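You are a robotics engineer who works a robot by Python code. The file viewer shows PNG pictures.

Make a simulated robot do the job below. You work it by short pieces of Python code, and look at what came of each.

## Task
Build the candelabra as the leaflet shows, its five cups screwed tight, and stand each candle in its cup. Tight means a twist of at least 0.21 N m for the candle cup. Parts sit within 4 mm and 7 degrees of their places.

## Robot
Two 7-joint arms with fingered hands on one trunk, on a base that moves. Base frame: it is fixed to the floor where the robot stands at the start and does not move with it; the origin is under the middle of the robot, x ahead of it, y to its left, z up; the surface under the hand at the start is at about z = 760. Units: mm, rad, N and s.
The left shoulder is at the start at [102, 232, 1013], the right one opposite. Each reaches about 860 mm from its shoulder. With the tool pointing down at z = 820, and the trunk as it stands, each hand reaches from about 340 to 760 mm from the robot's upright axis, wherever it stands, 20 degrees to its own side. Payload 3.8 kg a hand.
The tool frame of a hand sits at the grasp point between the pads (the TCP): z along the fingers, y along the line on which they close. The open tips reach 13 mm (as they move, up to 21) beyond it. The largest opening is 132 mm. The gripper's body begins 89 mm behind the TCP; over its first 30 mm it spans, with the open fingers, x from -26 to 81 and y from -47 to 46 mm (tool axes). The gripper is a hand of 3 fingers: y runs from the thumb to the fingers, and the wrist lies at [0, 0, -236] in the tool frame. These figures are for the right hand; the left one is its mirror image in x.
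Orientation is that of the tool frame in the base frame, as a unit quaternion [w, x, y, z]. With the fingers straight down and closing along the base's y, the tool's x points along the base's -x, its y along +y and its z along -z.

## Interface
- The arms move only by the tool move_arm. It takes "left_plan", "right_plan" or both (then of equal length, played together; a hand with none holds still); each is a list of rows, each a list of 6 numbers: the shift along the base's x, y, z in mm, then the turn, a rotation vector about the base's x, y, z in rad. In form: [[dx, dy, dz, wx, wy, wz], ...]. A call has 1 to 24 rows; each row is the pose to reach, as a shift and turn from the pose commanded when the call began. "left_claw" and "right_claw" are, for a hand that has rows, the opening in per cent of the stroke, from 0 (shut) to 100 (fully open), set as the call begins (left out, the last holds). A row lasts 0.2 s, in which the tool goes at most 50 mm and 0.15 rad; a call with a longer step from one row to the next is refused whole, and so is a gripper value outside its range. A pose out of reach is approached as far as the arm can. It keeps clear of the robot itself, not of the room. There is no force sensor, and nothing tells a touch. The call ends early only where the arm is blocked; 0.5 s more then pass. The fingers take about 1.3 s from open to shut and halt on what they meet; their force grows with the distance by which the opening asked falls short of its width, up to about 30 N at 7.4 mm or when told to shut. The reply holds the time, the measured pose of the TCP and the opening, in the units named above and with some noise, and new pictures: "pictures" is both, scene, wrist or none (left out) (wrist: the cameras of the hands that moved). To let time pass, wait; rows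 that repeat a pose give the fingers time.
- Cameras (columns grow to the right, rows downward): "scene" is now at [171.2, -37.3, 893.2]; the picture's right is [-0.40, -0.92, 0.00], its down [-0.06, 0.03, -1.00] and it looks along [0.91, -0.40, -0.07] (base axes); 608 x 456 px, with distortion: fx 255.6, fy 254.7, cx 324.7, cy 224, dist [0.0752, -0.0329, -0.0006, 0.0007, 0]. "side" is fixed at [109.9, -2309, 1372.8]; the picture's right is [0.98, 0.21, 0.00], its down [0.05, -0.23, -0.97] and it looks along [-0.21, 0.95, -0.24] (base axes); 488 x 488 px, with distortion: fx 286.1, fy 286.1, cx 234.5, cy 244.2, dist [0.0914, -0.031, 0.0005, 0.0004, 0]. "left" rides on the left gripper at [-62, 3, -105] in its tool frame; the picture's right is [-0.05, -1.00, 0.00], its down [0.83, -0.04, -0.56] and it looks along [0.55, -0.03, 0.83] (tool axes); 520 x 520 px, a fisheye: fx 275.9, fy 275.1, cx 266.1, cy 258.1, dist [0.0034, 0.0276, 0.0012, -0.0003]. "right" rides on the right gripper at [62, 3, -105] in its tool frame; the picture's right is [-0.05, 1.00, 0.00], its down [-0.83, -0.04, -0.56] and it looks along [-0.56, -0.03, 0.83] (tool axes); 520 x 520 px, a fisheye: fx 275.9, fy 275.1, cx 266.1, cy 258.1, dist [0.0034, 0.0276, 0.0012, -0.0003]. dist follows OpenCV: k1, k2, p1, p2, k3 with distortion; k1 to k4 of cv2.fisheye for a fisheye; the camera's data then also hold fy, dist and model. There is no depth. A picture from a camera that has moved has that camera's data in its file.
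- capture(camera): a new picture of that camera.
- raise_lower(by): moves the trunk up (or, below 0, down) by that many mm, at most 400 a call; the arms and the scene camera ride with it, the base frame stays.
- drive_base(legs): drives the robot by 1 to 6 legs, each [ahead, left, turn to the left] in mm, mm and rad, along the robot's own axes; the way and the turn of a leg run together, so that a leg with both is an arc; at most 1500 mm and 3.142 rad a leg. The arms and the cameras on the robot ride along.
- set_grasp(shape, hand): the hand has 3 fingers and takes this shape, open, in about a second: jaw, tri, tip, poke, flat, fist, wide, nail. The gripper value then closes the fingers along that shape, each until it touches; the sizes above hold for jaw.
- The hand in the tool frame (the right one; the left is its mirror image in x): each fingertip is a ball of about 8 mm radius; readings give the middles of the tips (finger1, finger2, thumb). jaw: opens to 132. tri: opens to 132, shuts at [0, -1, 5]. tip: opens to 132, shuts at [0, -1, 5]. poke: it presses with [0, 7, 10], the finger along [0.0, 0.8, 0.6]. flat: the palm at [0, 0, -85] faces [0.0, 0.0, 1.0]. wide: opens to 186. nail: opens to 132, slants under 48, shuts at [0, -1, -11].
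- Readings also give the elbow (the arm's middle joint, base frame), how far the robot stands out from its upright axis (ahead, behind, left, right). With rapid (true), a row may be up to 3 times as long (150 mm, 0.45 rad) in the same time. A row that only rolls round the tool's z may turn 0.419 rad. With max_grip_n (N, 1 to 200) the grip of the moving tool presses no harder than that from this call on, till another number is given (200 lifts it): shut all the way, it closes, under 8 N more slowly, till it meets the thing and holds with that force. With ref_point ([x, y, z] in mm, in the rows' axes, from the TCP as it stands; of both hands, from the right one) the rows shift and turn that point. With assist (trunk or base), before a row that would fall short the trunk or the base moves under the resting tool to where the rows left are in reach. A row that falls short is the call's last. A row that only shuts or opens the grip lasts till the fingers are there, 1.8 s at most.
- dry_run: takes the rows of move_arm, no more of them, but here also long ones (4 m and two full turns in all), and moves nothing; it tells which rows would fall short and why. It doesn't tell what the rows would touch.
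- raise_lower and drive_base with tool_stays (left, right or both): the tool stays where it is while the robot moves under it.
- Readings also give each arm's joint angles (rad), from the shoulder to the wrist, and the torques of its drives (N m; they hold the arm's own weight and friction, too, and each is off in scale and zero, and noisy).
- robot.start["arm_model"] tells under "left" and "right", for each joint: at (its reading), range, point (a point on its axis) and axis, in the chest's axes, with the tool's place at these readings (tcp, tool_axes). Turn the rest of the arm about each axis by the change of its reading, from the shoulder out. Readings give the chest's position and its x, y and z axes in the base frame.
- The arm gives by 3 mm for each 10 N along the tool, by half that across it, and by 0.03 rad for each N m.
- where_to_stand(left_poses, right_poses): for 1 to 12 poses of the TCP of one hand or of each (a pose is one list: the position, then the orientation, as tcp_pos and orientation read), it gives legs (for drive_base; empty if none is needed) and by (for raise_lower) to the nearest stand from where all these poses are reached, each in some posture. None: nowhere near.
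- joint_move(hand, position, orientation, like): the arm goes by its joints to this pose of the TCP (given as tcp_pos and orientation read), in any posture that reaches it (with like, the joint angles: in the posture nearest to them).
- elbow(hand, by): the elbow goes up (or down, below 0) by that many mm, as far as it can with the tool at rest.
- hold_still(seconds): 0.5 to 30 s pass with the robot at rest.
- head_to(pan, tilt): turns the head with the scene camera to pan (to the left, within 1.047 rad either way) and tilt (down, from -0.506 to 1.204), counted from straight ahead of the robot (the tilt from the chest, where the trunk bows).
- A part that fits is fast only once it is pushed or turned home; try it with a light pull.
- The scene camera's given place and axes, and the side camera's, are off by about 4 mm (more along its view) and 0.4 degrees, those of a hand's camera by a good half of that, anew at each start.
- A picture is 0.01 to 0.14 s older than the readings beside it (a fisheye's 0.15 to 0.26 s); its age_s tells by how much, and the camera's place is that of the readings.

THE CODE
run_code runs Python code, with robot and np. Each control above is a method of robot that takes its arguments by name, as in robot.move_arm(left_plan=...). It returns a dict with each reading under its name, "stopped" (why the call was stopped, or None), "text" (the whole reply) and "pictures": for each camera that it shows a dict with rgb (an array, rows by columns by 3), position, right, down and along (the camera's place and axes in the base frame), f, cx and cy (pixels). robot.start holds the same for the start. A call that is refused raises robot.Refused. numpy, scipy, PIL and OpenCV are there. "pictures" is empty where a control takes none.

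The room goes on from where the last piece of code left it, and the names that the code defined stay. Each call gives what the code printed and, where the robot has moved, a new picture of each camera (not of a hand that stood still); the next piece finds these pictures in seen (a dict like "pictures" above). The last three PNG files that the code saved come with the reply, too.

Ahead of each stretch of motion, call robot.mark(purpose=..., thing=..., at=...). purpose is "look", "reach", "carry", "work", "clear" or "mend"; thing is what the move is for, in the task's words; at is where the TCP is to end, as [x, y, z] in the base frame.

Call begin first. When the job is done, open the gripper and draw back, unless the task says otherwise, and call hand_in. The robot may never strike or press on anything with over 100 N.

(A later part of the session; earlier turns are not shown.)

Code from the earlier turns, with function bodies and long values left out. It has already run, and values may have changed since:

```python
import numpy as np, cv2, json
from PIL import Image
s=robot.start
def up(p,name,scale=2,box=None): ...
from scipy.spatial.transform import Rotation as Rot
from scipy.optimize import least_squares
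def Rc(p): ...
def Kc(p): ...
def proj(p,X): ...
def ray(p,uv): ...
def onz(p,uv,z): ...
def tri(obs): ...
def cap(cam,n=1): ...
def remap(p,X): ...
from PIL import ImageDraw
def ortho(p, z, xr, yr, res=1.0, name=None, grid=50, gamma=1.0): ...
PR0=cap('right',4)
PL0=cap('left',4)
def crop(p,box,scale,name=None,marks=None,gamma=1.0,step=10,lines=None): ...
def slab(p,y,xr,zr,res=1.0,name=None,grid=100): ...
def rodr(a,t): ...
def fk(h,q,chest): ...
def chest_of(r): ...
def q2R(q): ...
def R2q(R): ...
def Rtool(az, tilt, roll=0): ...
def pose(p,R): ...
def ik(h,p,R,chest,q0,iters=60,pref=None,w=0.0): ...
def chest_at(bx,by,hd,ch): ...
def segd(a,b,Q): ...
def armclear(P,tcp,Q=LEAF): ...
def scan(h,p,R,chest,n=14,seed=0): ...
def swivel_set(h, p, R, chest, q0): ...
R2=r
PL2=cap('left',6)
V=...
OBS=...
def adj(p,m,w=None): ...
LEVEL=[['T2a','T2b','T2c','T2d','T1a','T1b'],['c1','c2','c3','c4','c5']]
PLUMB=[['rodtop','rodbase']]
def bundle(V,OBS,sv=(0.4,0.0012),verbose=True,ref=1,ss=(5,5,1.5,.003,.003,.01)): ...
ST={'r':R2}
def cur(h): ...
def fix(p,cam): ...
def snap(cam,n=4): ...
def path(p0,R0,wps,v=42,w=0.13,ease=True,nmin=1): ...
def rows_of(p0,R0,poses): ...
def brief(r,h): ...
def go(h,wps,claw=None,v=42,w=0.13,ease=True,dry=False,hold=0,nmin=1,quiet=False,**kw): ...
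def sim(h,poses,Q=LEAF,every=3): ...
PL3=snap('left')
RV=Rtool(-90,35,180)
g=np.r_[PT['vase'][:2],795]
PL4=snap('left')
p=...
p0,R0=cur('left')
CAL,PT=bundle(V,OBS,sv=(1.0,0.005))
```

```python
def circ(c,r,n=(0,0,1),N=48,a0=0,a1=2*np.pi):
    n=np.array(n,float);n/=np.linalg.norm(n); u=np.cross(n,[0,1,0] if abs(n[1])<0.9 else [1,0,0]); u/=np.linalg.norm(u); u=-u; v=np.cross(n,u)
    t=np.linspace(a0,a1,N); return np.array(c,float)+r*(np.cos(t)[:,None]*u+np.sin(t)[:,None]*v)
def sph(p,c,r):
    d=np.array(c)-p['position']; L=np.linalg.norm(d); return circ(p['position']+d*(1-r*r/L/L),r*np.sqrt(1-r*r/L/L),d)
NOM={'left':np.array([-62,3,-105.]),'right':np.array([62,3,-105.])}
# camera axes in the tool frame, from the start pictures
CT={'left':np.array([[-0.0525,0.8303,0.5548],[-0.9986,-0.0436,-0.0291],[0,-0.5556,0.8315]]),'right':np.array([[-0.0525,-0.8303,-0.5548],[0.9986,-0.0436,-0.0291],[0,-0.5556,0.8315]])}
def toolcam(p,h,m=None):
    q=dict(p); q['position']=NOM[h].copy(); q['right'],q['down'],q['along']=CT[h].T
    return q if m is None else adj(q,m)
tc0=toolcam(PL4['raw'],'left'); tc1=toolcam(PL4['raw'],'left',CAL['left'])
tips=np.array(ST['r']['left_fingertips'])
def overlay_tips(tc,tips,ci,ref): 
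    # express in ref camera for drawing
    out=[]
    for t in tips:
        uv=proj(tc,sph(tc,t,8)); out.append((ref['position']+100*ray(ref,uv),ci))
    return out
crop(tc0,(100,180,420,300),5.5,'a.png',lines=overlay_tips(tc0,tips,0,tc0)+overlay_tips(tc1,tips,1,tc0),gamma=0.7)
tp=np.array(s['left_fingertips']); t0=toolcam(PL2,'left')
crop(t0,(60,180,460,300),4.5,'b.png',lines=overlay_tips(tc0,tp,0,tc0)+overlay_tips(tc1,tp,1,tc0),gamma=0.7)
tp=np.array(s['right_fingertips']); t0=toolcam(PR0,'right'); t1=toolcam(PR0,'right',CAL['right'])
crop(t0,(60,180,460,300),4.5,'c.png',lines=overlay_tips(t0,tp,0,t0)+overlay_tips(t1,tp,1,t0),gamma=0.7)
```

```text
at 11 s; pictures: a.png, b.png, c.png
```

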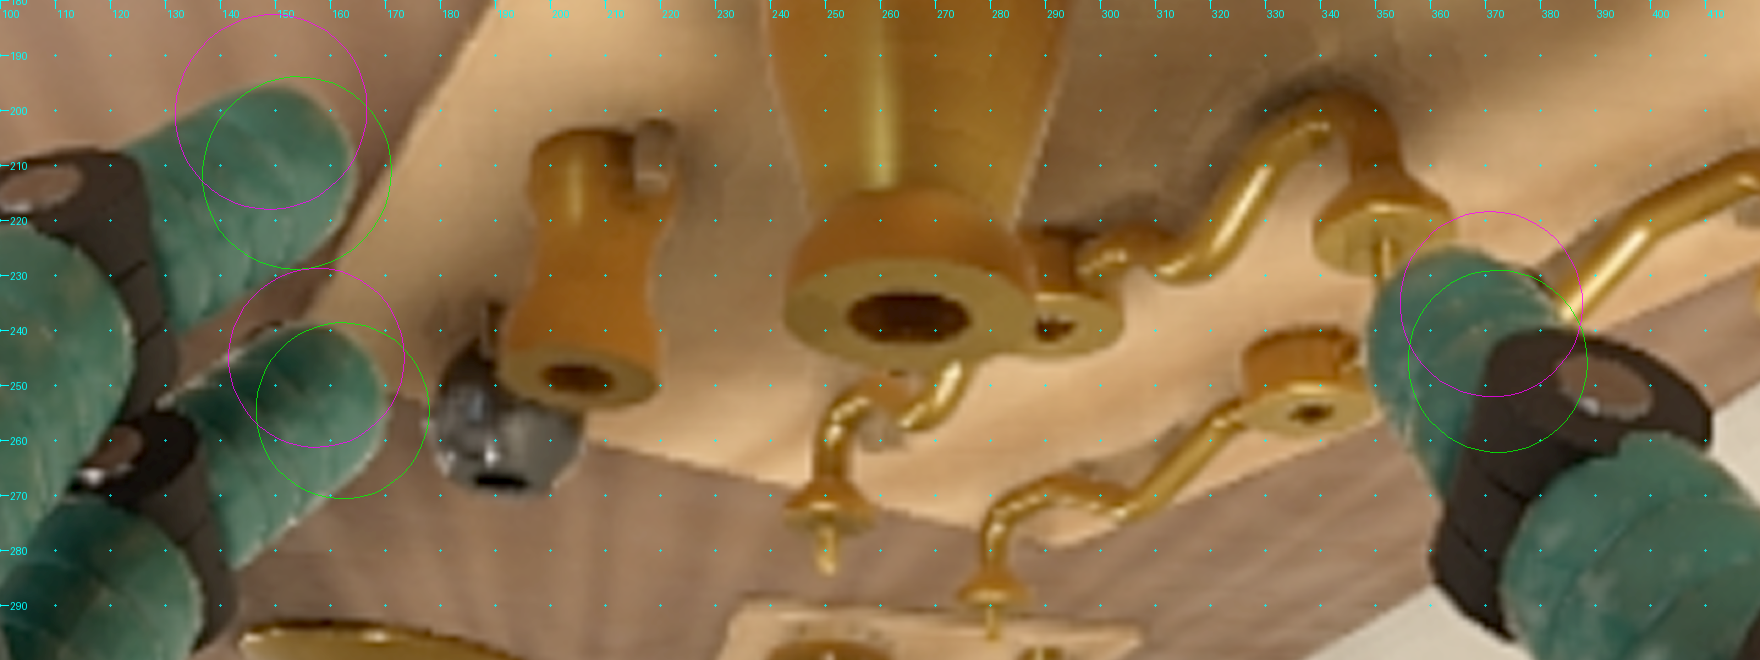

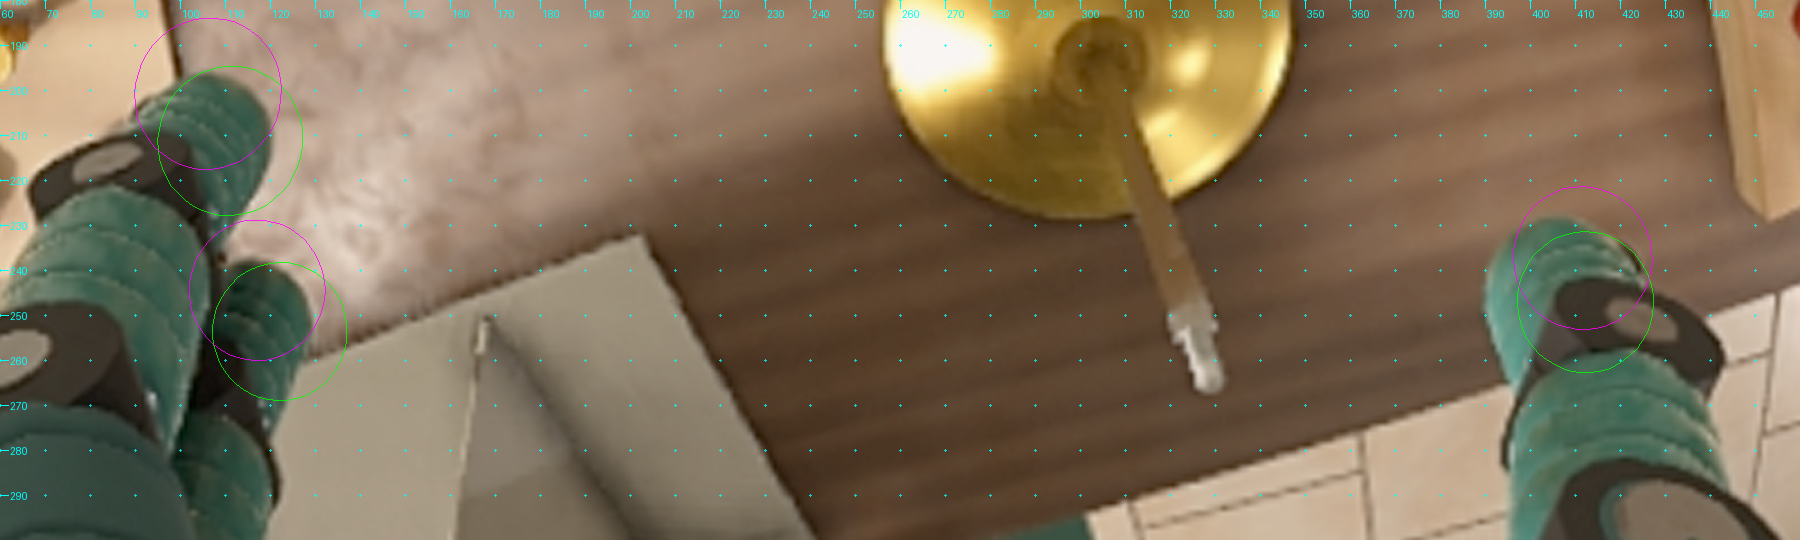

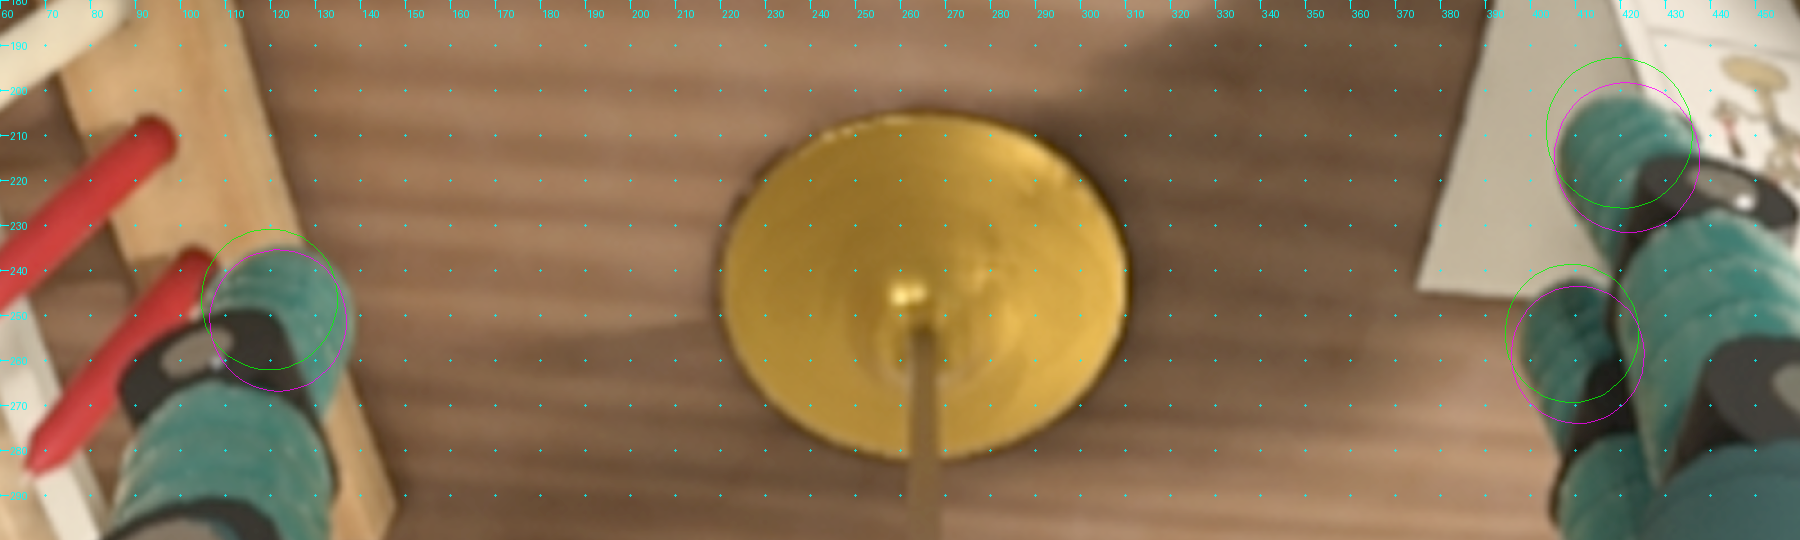

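```python
TIPOBS={'left':[((-12,51.2,4.6),(149,211)),((12,51.2,4.6),(156.4,253.4)),((0,-51.5,3.5),(367.8,243.7))],
        'right':[((12,73.8,4.6),(420.1,215.5)),((-12,73.8,4.6),(410.1,255.8)),((0,-74.9,4.2),(121,251.8))]}
TCAM={'left':toolcam(PL4['raw'],'left'),'right':toolcam(PR0,'right')}
def adj(p,m,w=None):
    q=dict(p); R=Rc(p); pos=p['position']+R@m[:3]; R=R@Rot.from_rotvec(m[3:6]).as_matrix()
    if w is not None:
        Rw=Rot.from_rotvec(w[3:]).as_matrix(); pos=pos+w[:3]; R=Rw@R
    if len(m)>6:
        q['f']=p['f']*(1+m[6]); q['fy']=p['fy']*(1+m[6]); q['cx']=p['cx']+m[7]; q['cy']=p['cy']+m[8]
    q['position']=pos; q['right'],q['down'],q['along']=R.T; return q
def bundle(V,OBS,sv=(0.4,0.0012),verbose=True,ref=1,ss=(5,5,1.5,.003,.003,.01),si=(0.005,1.5),showpts=True):
    vn=list(V); cams=['scene','left','right']; names=list(OBS); ns=max(v[2] for v in V.values())+1
    X0=np.array([tri([(V[v][0],uv) for v,uv in OBS[n].items()])[0] for n in names])
    a=27+6*len(vn); b=a+6*ns
    def unpack(x): return x[:27].reshape(3,9),x[27:a].reshape(-1,6),x[a:b].reshape(-1,6),x[b:].reshape(-1,3)
    def camv(M,W,S,i):
        v=vn[i]; q=adj(V[v][0],M[cams.index(V[v][1])],W[i]); st=V[v][2]
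        if st!=ref:
            Rs=Rot.from_rotvec(S[st,3:]).as_matrix(); o=np.array([300,-150,900.])
            q['position']=o+Rs@(q['position']-o)+S[st,:3]
            for k in ['right','down','along']: q[k]=Rs@q[k]
        return q
    def res(x,det=False):
        M,W,S,X=unpack(x); out=[];D={}
        for i,v in enumerate(vn):
            idx=[k for k,n in enumerate(names) if v in OBS[n]]
            if not idx: continue
            e=proj(camv(M,W,S,i),X[idx])-np.array([OBS[names[k]][v] for k in idx]); out.append(e.ravel()/0.3); D[v]=e
        if det: return D
        for h in TIPOBS:
            q=adj(TCAM[h],M[cams.index(h)]); out.append((proj(q,np.array([t[0] for t in TIPOBS[h]],float))-np.array([t[1] for t in TIPOBS[h]])).ravel()/1.2)
        out.append((M/np.array([[3,3,5,.006,.006,.006,si[0],si[1],si[1]]]+[[2,2,3,.004,.004,.004,si[0],si[1],si[1]]]*2)).ravel())
        out.append((W/np.array([sv[0]]*3+[sv[1]]*3)).ravel()); out.append((S/np.array(ss)).ravel())
        for g in LEVEL:
            z=X[[names.index(n) for n in g if n in names],2]; out.append((z-z.mean())/0.2)
        for g in PLUMB:
            out.append((X[names.index(g[0]),:2]-X[names.index(g[1]),:2])/0.2)
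        return np.concatenate(out)
    x0=np.r_[np.zeros(b),X0.ravel()]
    so=least_squares(res,x0,x_scale='jac',loss='soft_l1',f_scale=2.5,max_nfev=40)
    M,W,S,X=unpack(so.x); C=np.linalg.inv(so.jac.T@so.jac); sd=np.sqrt(np.diag(C))
    global VC; VC={v:camv(M,W,S,i) for i,v in enumerate(vn)}
    if verbose:
        print('cost',so.cost)
        for i,c in enumerate(cams): print(c,M[i,:3].round(2),np.degrees(M[i,3:6]).round(2),M[i,6:].round(4),'sd',sd[9*i:9*i+3].round(1),np.degrees(sd[9*i+3:9*i+6]).round(2),sd[9*i+6:9*i+9].round(4))
        print('stand',S[:,:3].round(2).tolist(),np.degrees(S[:,3:]).round(2).tolist())
        D=res(so.x,True)
        for i,v in enumerate(vn):
            if v in D: print(v,'rms',np.sqrt((D[v]**2).mean()).round(2),W[i,:3].round(2),np.degrees(W[i,3:]).round(2))
        if showpts:
            for k,(n,x) in enumerate(zip(names,X)): print(n,x.round(1),sd[b+3*k:b+3*k+3].round(1))
    return dict(zip(cams,M)),dict(zip(names,X))
CAL,PT=bundle(V,OBS,sv=(1.2,0.005),si=(1e-5,1e-3),showpts=False); print(PT['vase'],PT['rodtop'],PT['T1d'])
CAL,PT=bundle(V,OBS,sv=(1.2,0.005),si=(0.008,2.5))
```

```text
cost 82.79526383080915
scene [ 8.4  -1.42  2.46] [-0.17 -0.06 -0.43] [ 0. -0. -0.] sd [1.7 1.4 1.5] [0.2 0.2 0.2] [0.    0.001 0.001]
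left [1.64 0.71 0.7 ] [0.04 0.34 0.07] [ 0. -0. -0.] sd [0.5 0.5 0.8] [0.14 0.15 0.13] [0.    0.001 0.001]
right [-1.09 -2.16 -0.6 ] [-0.07  0.19  0.1 ] [ 0. -0. -0.] sd [0.7 0.5 0.7] [0.17 0.18 0.15] [0.    0.001 0.001]
stand [[-1.69, -3.83, 0.21], [0.0, 0.0, -0.0]] [[0.14, -0.13, -0.0], [-0.0, 0.0, 0.0]]
SC0 rms 0.3 [0.74 0.88 0.12] [-0.01  0.17  0.02]
SC2 rms 0.16 [-0.81 -2.26  0.1 ] [-0.2   0.03  0.05]
PR0 rms 0.16 [-0.24 -0.71 -0.24] [ 0.04 -0.22  0.04]
PR1 rms 0.3 [ 0.02 -0.91 -0.55] [-0.02  0.08  0.08]
PL0 rms 0.12 [ 0.11 -0.02 -0.35] [-0.05  0.06 -0.18]
PL1 rms 0.28 [-0.72  0.54  1.24] [-0.24  0.06 -0.06]
PL2 rms 0.16 [-0.83  4.71 -0.02] [0.11 0.01 0.9 ]
PL3 rms 0.26 [ 0.27 -1.33  0.01] [-0.27  0.02  0.05]
PL4 rms 0.22 [ 1.6   0.72 -0.23] [ 0.21 -0.15 -0.12]
[745.028 267.114 842.158] [ 501.499 -321.731  991.384] [745.83  346.664 766.5  ]
cost 78.79816312558636
scene [ 7.61 -1.54  0.91] [-0.12 -0.08 -0.43] [ 0.006 -0.582 -0.629] sd [1.7 1.4 2.3] [0.25 0.23 0.2 ] [0.005 0.885 1.115]
left [1.15 0.55 0.72] [0.12 0.11 0.01] [ 0.001 -1.972 -0.556] sd [0.6 0.5 0.9] [0.18 0.19 0.14] [0.002 1.1   0.944]
right [-1.54 -2.18 -1.09] [-0.05  0.04  0.11] [ 0.003 -1.501 -0.158] sd [0.8 0.7 1. ] [0.21 0.21 0.16] [0.004 1.392 1.349]
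stand [[-1.67, -3.97, 0.36], [0.0, 0.0, -0.0]] [[0.11, -0.13, -0.0], [0.0, 0.0, -0.0]]
SC0 rms 0.3 [0.54 0.87 0.07] [-0.    0.13  0.06]
SC2 rms 0.17 [-0.68 -2.08  0.17] [-0.22  0.04  0.02]
PR0 rms 0.14 [-0.27 -0.71 -0.18] [-0.04 -0.23 -0.04]
PR1 rms 0.29 [ 0.1  -1.   -0.32] [-0.1   0.1   0.01]
PL0 rms 0.11 [ 0.21  0.08 -0.44] [ 0.    0.03 -0.13]
PL1 rms 0.28 [-0.68  0.51  1.16] [-0.14  0.02 -0.02]
PL2 rms 0.17 [-0.51  4.31 -0.32] [ 0.2  -0.08  0.86]
PL3 rms 0.25 [-0.06 -1.32  0.15] [-0.23  0.04 -0.02]
PL4 rms 0.22 [ 1.48  0.69 -0.23] [ 0.23 -0.16 -0.25]
T2a [ 694.7 -162.2  766.3] [1.2 1.3 1.1]
T2b [ 635.7 -527.9  766.3] [1.8 2.2 1.2]
T2c [ 862.7 -189.7  766.4] [1.4 1.5 1.2]
T2d [ 803.8 -556.7  766.4] [2.2 2.5 1.2]
c1 [ 823.5 -211.8  803.6] [1.4 1.5 1.2]
c2 [ 802.4 -294.9  803.5] [1.4 1.6 1.2]
c3 [ 781.9 -344.6  803.6] [1.5 1.7 1.2]
c4 [ 762.1 -269.7  803.6] [1.3 1.5 1.1]
c5 [ 705.  -274.4  803.8] [1.3 1.5 1.1]
rodtop [ 502.2 -322.   991.2] [1.5 1.6 1. ]
rodbase [ 502.1 -322.1  792.3] [1.5 1.6 1.2]
pin [ 695.1 -422.8  774.6] [1.6 1.9 1.3]
p1pin [ 730.6 -209.6  773.9] [1.2 1.4 1.2]
p2pin [ 707.3 -351.8  774.5] [1.5 1.7 1.3]
T1a [584.8  70.4 766.4] [1.  1.1 1.2]
T1b [809.4 -60.9 766.4] [1.2 1.3 1.2]
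neck [688.  175.  811.8] [1.  1.  1.1]
ball [653.   84.8 801. ] [0.9 1.1 1.1]
vase [744.6 267.  842. ] [1.  1.1 1. ]
hubL [847.1 104.  782.8] [1.1 1.2 1.2]
hubS [778.5 144.  783.1] [1.  1.1 1.2]
T1d [745.6 346.5 766.3] [1.1 1.1 1.2]
T1c [970.2 216.8 766.4] [1.5 1.3 1.2]
at 11 s; pictures: none, as the robot has not moved
```

```python
def to_rep(v,X):
    # world point -> the frame in which the robot reported view v
    a=VC[v]; b=adj(V[v][0],CAL[V[v][1]])
    return b['position']+Rc(b)@Rc(a).T@(np.array(X)-a['position'])
vt=to_rep('PL4',PT['vase']); print(vt)
pl4=fix(PL4['raw'],'left')
# TCP as the camera pose implies it (the reading lagged the sway of the body)
def tcp_from_cam(p,h):
    raw=p.get('raw',p); R=Rc(raw)@CT[h].T; return raw['position']-R@NOM[h],R
print(tcp_from_cam(PL4,'left')[0],cur('left')[0], tcp_from_cam(PL3,'left')[0],tcp_from_cam(PL2,'left')[0],R2['left_tcp_pos'],tcp_from_cam(PL0,'left')[0])
prof=[(0,15),(7,15),(10,12.5),(20,18),(27,19.6),(40,18),(64,12.5),(69,15),(76,15)]
L=[circ([vt[0],vt[1],vt[2]-76+z],r_) for z,r_ in prof]+[circ(vt,7.2)]
crop(pl4,(215,125,320,260),9,'a.png',lines=L,gamma=0.8)
```

```text
[743.621 266.081 842.907]
[739.424 315.332 868.568] [741.  316.8 868.7] [781.091 200.821 991.177] [ 616.083 -311.346 1106.661] [616.2, -311.6, 1106.4] [524.166   3.134 987.059]
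at 11 s; pictures: a.png
```

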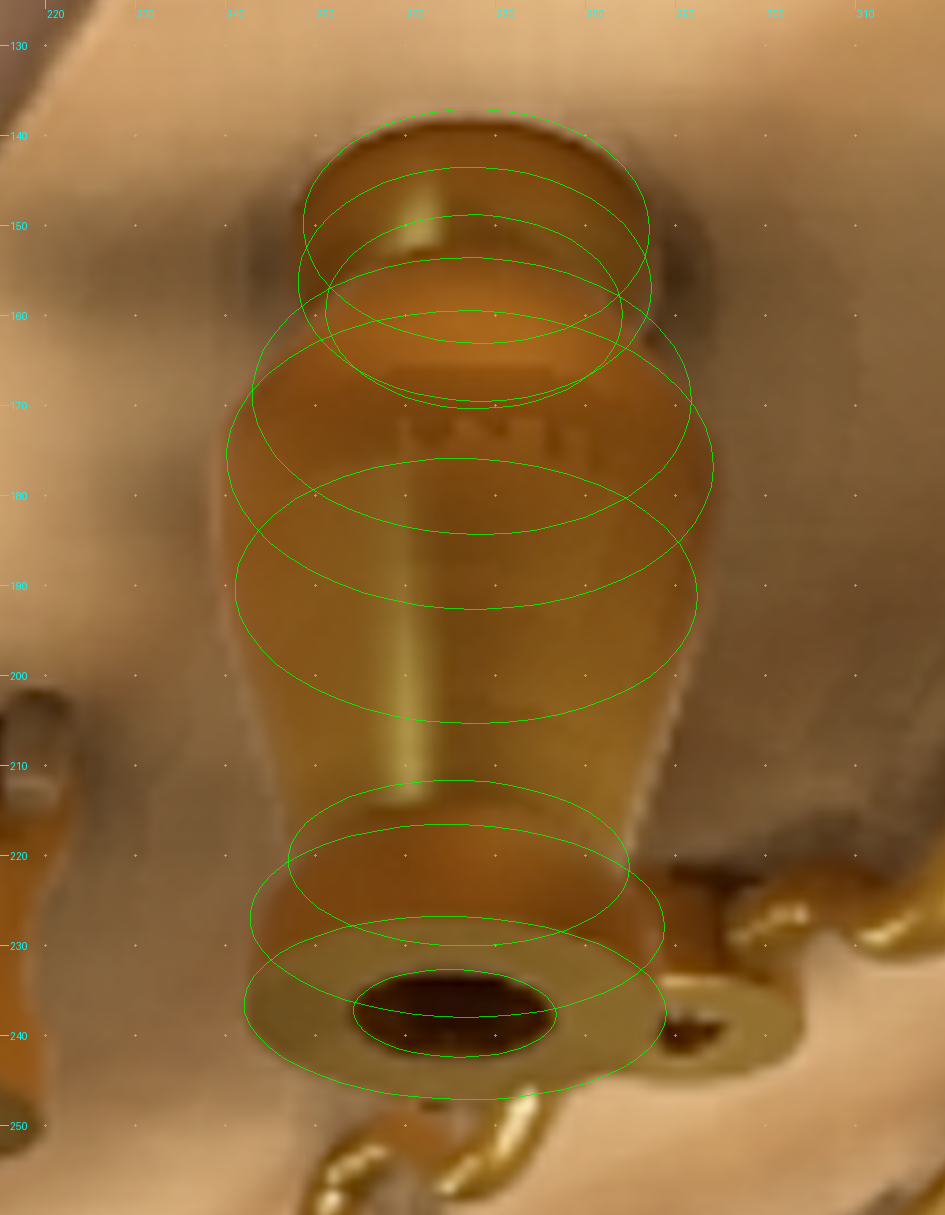

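```python
def cur(h):
    p=robot.capture(camera=h)['pictures'][h]; x,R=tcp_from_cam(p,h); U,_,Vt=np.linalg.svd(R); return x,U@Vt
def grip(h,claw,n=None,rows=1):
    a={h+'_plan':[[0,0,0,0,0,0]]*rows,h+'_claw':float(claw)}
    if n is not None: a['max_grip_n']=n
    r=robot.move_arm(**a); ST['r']=r; brief(r,h); print('   tips',r[h+'_fingertips']); return r
gv=np.array([vt[0],vt[1],vt[2]-76+32])-3*RV[:,2]-1.5*RV[:,1]
robot.mark(purpose="reach",thing="vase-shaped stem part",at=gv.tolist())
r=go('left',[(gv,RV)],claw=52,v=30)
PL5=snap('left')
r=grip('left',0,20)
PL6=snap('left')
a=crop(PL5,(130,120,400,400),3.3,gamma=0.8); b=crop(PL6,(130,120,400,400),3.3,gamma=0.8)
def side(ims,name):
    W=sum(i.width for i in ims); H=max(i.height for i in ims); o=Image.new('RGB',(W,H)); x=0
    for i in ims: o.paste(i,(x,0)); x+=i.width
    o.save(name)
side([a,b],'a.png')
```

```text
left t 11.9 stop None tcp [745.7 269.7 802.2] z [-0.003 -0.572 -0.82 ] y [-1.     0.002  0.002] w 66.0 
   q [ 1.48  1.96 -2.08  1.45 -0.13  0.93 -0.56] elb [533.4, 379.9, 1202.9] leafclear 105 tau [0.62, 6.36, 0.96, -1.34, 0.05, 0.28, 0.01]
   NOTE ["left joints allow a turn about the tool's z of: [2.443, -3.491]"]
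left t 14.0 stop None tcp [746.1 269.7 802.3] z [-0.002 -0.571 -0.821] y [-1.     0.002  0.001] w 31.0 
   q [ 1.48  1.96 -2.08  1.45 -0.13  0.92 -0.56] elb [531.4, 378.9, 1203.2] leafclear 105 tau [0.44, 5.91, 0.86, -1.29, 0.19, 0.43, -0.01]
   NOTE ["left joints allow a turn about the tool's z of: [2.443, -3.491]"]
   tips [[-11.9, 23.0, 5.4], [12.1, 23.0, 5.9], [-0.3, -23.8, 4.5]]
at 14 s; pictures: scene, left, side, a.png
```

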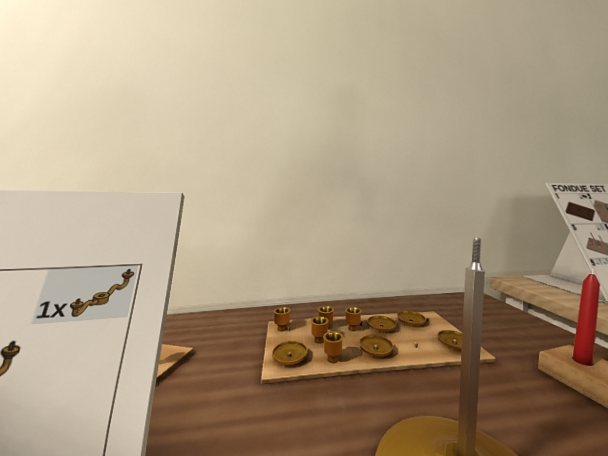

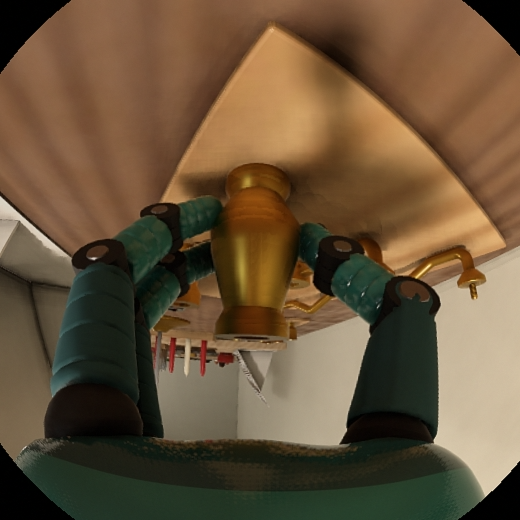

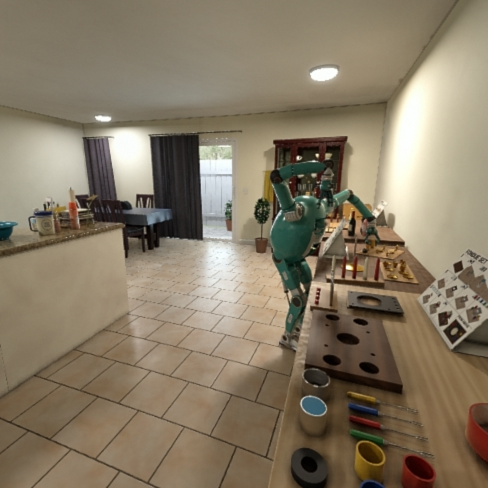

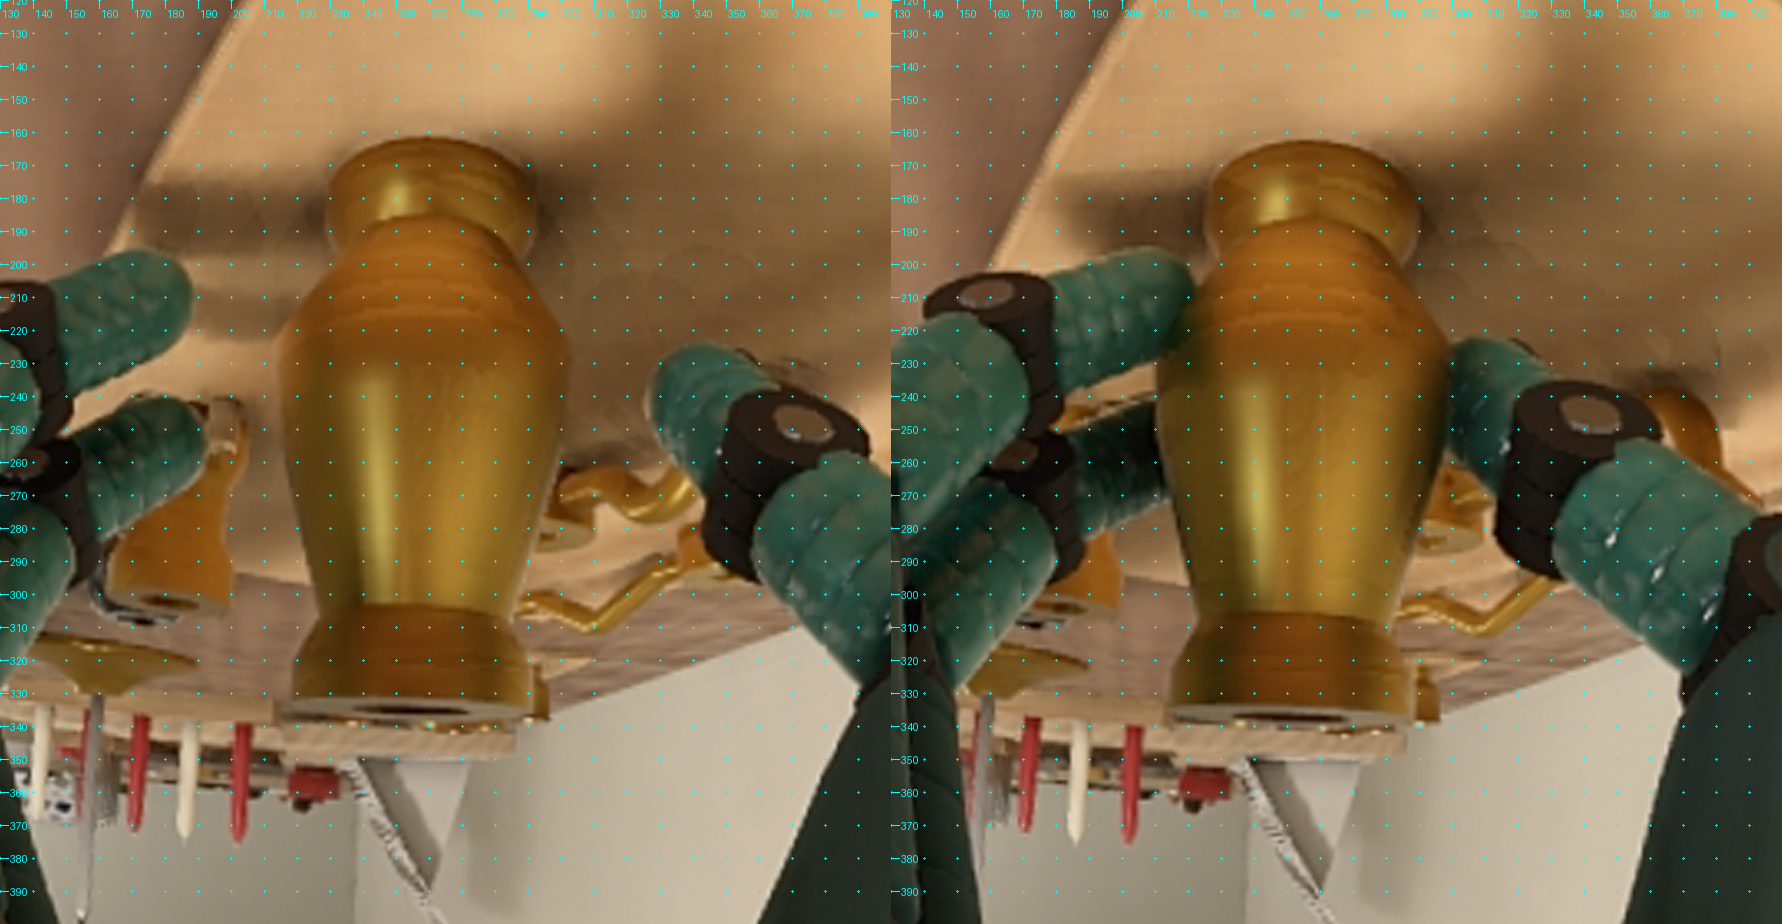

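```python
rod=PT['rodtop'].copy()
x,R=cur('left')
RR=Rtool(-125,35,180)
# vase axis point at grip height, in the tool frame
off=3*np.array([0,0,1.])+np.array([0,2,0])
hov=np.array([rod[0],rod[1],rod[2]+32+16])-RR@off
W=[(x+[0,0,55],R),((715,150,975),Rtool(-103,35,180)),((620,-130,1045),Rtool(-117,35,180)),(hov,RR)]
ps=go('left',W,dry=True); sim('left',ps)
ST0=ST['r']
```

```text
20 rows
every row is in reach
left fingertips at the last pose, as now bent (base frame): [[490.0, -303.0, 1031.0], [479.0, -319.0, 1044.0], [523.0, -338.0, 1038.0]]
0 [747. 270. 824.] [ 1.5   2.01 -2.04  1.47 -0.21  0.96 -0.48] elb [ 519.  386. 1211.] clr 110 err 0.0 0.0
3 [735. 225. 928.] [ 1.58  2.18 -1.73  1.64 -0.52  1.15 -0.15] elb [ 477.  401. 1234.] clr 121 err 0.0 0.0
6 [707. 124. 986.] [ 1.64  2.16 -1.48  1.86 -0.64  1.19  0.16] elb [ 484.  397. 1237.] clr 121 err 0.0 0.0
9 [ 674.   14. 1024.] [ 1.71  1.99 -1.3   2.01 -0.74  1.17  0.5 ] elb [ 530.  372. 1228.] clr 115 err 0.0 0.0
12 [ 634.  -98. 1044.] [ 1.81  1.69 -1.2   2.05 -0.87  1.14  0.83] elb [ 599.  309. 1216.] clr 102 err 0.0 0.0
15 [ 581. -206. 1045.] [ 1.92  1.34 -1.22  2.01 -1.01  1.08  1.08] elb [ 650.  209. 1212.] clr 95 err 0.0 0.0
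18 [ 515. -307. 1042.] [ 2.03  1.   -1.28  1.89 -1.12  1.03  1.25] elb [ 660.   95. 1215.] clr 96 err 0.0 0.0
19 [ 505. -322. 1042.] [ 2.04  0.94 -1.28  1.86 -1.14  1.02  1.27] elb [ 658.   78. 1216.] clr 96 err 0.0 0.0
at 14 s; pictures: scene, side
```

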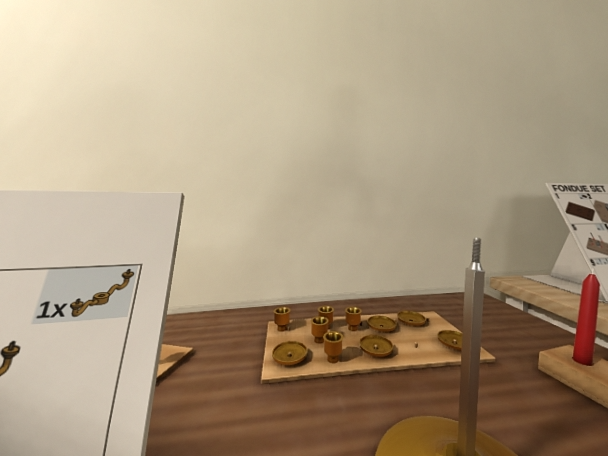

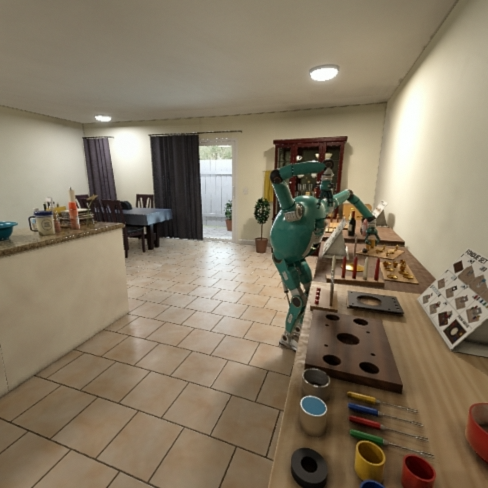

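```python
robot.mark(purpose="carry",thing="vase-shaped stem part",at=[502,-322,828])
r=go('left',W,v=38)
SC7=snap('scene'); PL7=snap('left'); PR7=snap('right')
a=crop(SC7,(400,90,560,290),5); b=crop(PL7,(180,90,340,350),3.85,gamma=0.8)
side([a,b],'a.png')
```

```text
left t 18.9 stop None tcp [ 505.5 -321.1 1041.2] z [-0.333 -0.471 -0.817] y [-0.817  0.576  0.001] w 30.4 
   q [ 2.08  0.96 -1.32  1.86 -1.1   1.    1.25] elb [653.8, 83.0, 1220.6] leafclear 96 tau [12.22, 1.73, 4.92, -1.24, 0.14, -0.77, -0.03]
   NOTE ["left joints allow a turn about the tool's z of: [4.363, -2.967]"]
at 19 s; pictures: scene, left, side, a.png
```

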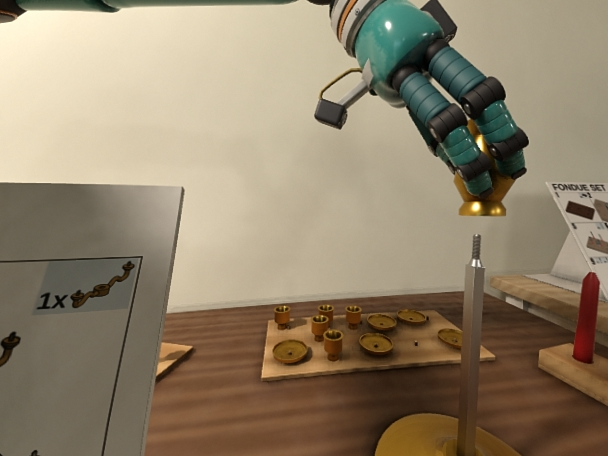

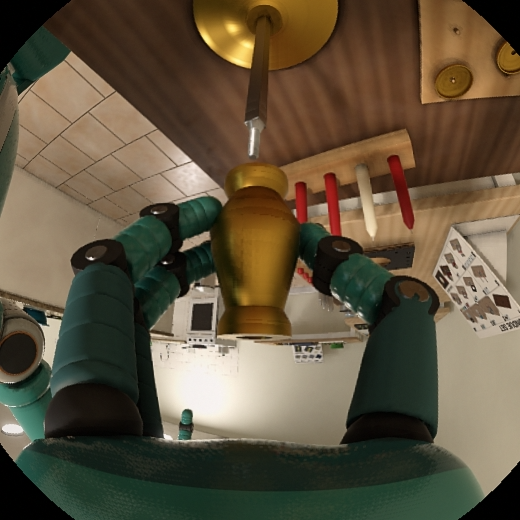

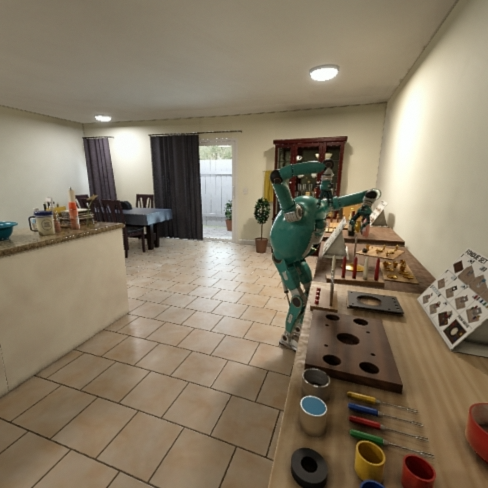

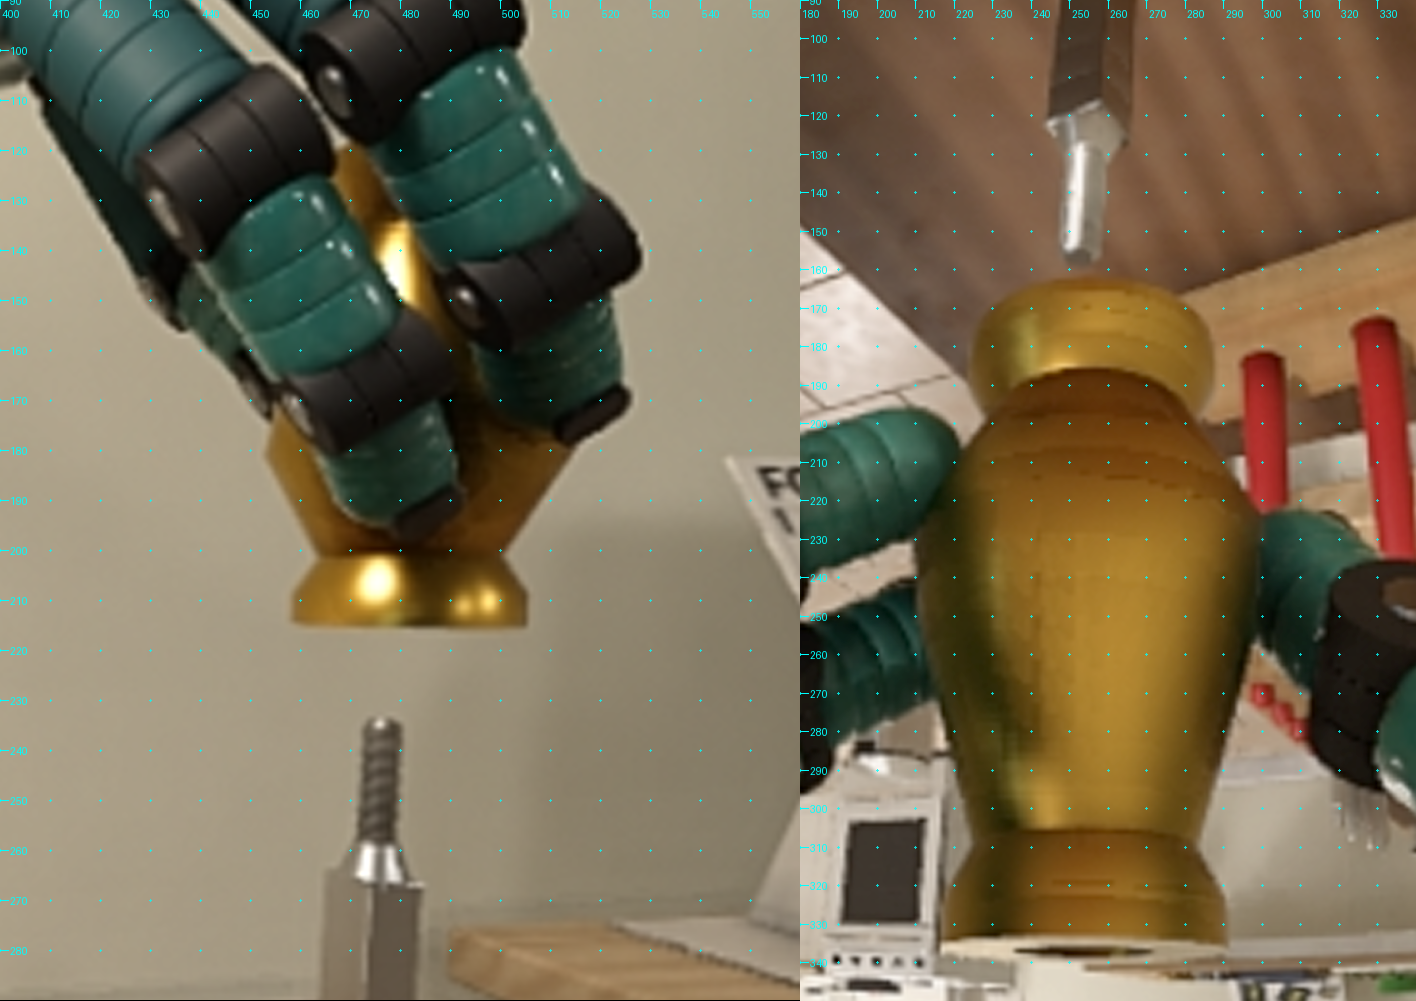

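```python
def lat(p,c):
    d=np.array(c,float)[:2]-p['position'][:2]; d/=np.linalg.norm(d); return np.array([d[1],-d[0],0.])   # to the right as seen from the camera
def elev_arr(p,c,z0,z1,half,res):
    u=lat(p,c); us=np.arange(-half,half,res)+res/2; zs=np.arange(z1,z0,-res)-res/2
    X=np.array([c[0],c[1],0.])+us[None,:,None]*u+zs[:,None,None]*np.array([0,0,1.])
    return remap(p,X),us,zs
def elev(p,c,z0,z1,half=30,res=0.12,gamma=0.8,pts=None):
    im,us,zs=elev_arr(p,c,z0,z1,half,res); im=Image.fromarray((255*(im/255.)**gamma).astype(np.uint8)); d=ImageDraw.Draw(im,'RGBA')
    for z in np.arange(np.ceil(z0/10)*10,z1,10):
        r_=(z1-z)/res; d.line([(0,r_),(12,r_)],fill=(0,255,255,255)); d.text((14,r_-5),str(int(z)),fill=(0,255,255,255))
        for u in np.arange(-100,101,5):
            c_=(u+half)/res; k=4 if u==0 else 1; d.line([(c_,r_-k),(c_,r_+k)],fill=(0,255,255,220))
    if pts is not None:
        for u,z in pts:
            c_=(u+half)/res; r_=(z1-z)/res; d.ellipse([c_-2,r_-2,c_+2,r_+2],fill=(255,0,255,255))
    return im
from scipy.ndimage import gaussian_filter1d
def edges(p,c,z0,z1,r,tol=2.5,u0=0,res=0.1):
    # mean left/right edge over the band z0..z1
    im,us,zs=elev_arr(p,c,z0,z1,abs(u0)+r+tol+2,res); f=im.astype(float).mean(0)
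    f=np.concatenate([f,1.5*(f[:,:1]-f[:,2:3]),1.5*(f[:,:1]-f[:,1:2])],1)
    g=np.linalg.norm(gaussian_filter1d(f,2.0,axis=0,order=1),axis=1); out=[]
    for e in (u0-r,u0+r):
        m=np.where(np.abs(us-e)<tol)[0]; i=m[np.argmax(g[m])]
        k=np.arange(max(i-4,0),min(i+5,len(g))); w=np.maximum(g[k]-0.7*g[i],0); out.append((us[k]*w).sum()/w.sum())
    return out
def bands(p,c,B,show=True):
    o=[];pts=[]
    for b in B:
        z0,z1,r_=b[:3]; l,rr=edges(p,c,z0,z1,r_,*b[3:]); o.append(((z0+z1)/2,(l+rr)/2,(rr-l)/2)); pts+=[(l,(z0+z1)/2),(rr,(z0+z1)/2)]
    o=np.array(o)
    if show: print(p.get('cam'),'lat',lat(p,c).round(2),' '.join('z%.0f:%.2f(r%.1f)'%tuple(a) for a in o))
    return o,pts
c=rod
o1,p1=bands(SC7,c,[(870,880,6,4),(900,910,6,4),(940,950,6,4),(975,985,2.5,3),(1008,1011,15,5),(1016,1019,12,4)])
o2,p2=bands(PL7,c,[(870,880,6,4),(900,910,6,4),(940,950,6,4),(975,985,2.5,3),(1007,1010,15,5),(1060,1063,15,3),(1078,1081,15,3)])
side([elev(SC7,c,860,1095,35,0.2,pts=p1),elev(PL7,c,860,1095,35,0.2,pts=p2),elev(PR7,c,860,1095,35,0.2)],'a.png')
```

```text
scene lat [-0.76 -0.65  0.  ] z875:-1.98(r6.8) z905:1.45(r3.5) z945:1.49(r3.4) z980:-1.87(r2.6) z1010:-0.08(r15.9) z1018:-0.24(r12.9)
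left lat [-0.82  0.57  0.  ] z875:0.91(r2.7) z905:0.84(r2.6) z945:0.90(r2.7) z980:0.83(r4.2) z1008:0.27(r17.6) z1062:0.79(r15.1) z1080:1.20(r16.2)
at 19 s; pictures: a.png
```

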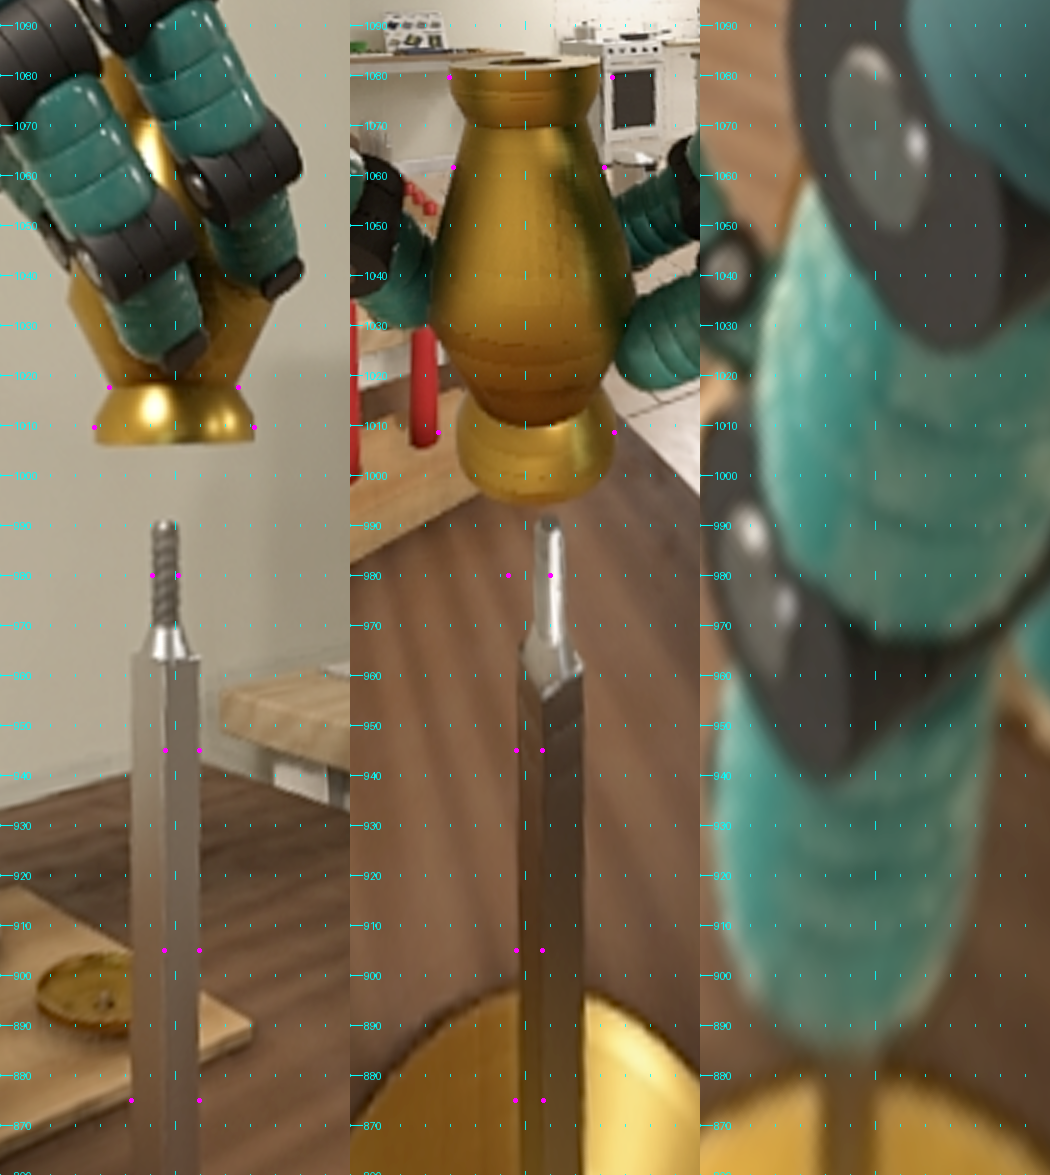

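```python
o1,p1=bands(SC7,c,[(870,880,6.8,1.2,-2),(900,910,6.8,1.2,-2),(940,950,6.8,1.2,-2),(975,985,2.6,1,-2),(1007,1010,16,1.5),(1013,1016,14.3,1.5),(1020,1022,13.5,1.5)])
o2,p2=bands(PL7,c,[(875,885,6.5,1.2,5.2),(900,910,6.5,1.2,5.2),(940,950,6.5,1.2,5.1),(975,985,2.7,1,4.8),(1004,1008,15.7,1.2,2.1),(1024,1027,19.3,1.2,1.7),(1033,1036,20.4,1.2,1.5),(1060,1063,15,1.2,0.7),(1078,1081,15,1.2,0)])
side([elev(SC7,c,950,1095,28,0.1,pts=p1),elev(PL7,c,950,1095,28,0.1,pts=p2)],'a.png')
```

```text
scene lat [-0.76 -0.65  0.  ] z875:-1.98(r6.8) z905:-1.80(r6.7) z945:-1.86(r6.8) z980:-1.87(r2.6) z1008:-0.04(r16.0) z1014:-0.05(r14.2) z1021:-0.29(r14.0)
left lat [-0.82  0.57  0.  ] z880:5.36(r6.7) z905:5.35(r6.6) z945:5.14(r6.6) z980:4.37(r2.6) z1006:2.08(r15.8) z1026:1.15(r18.8) z1034:2.03(r21.1) z1062:0.79(r15.1) z1080:0.45(r15.5)
at 19 s; pictures: a.png
```

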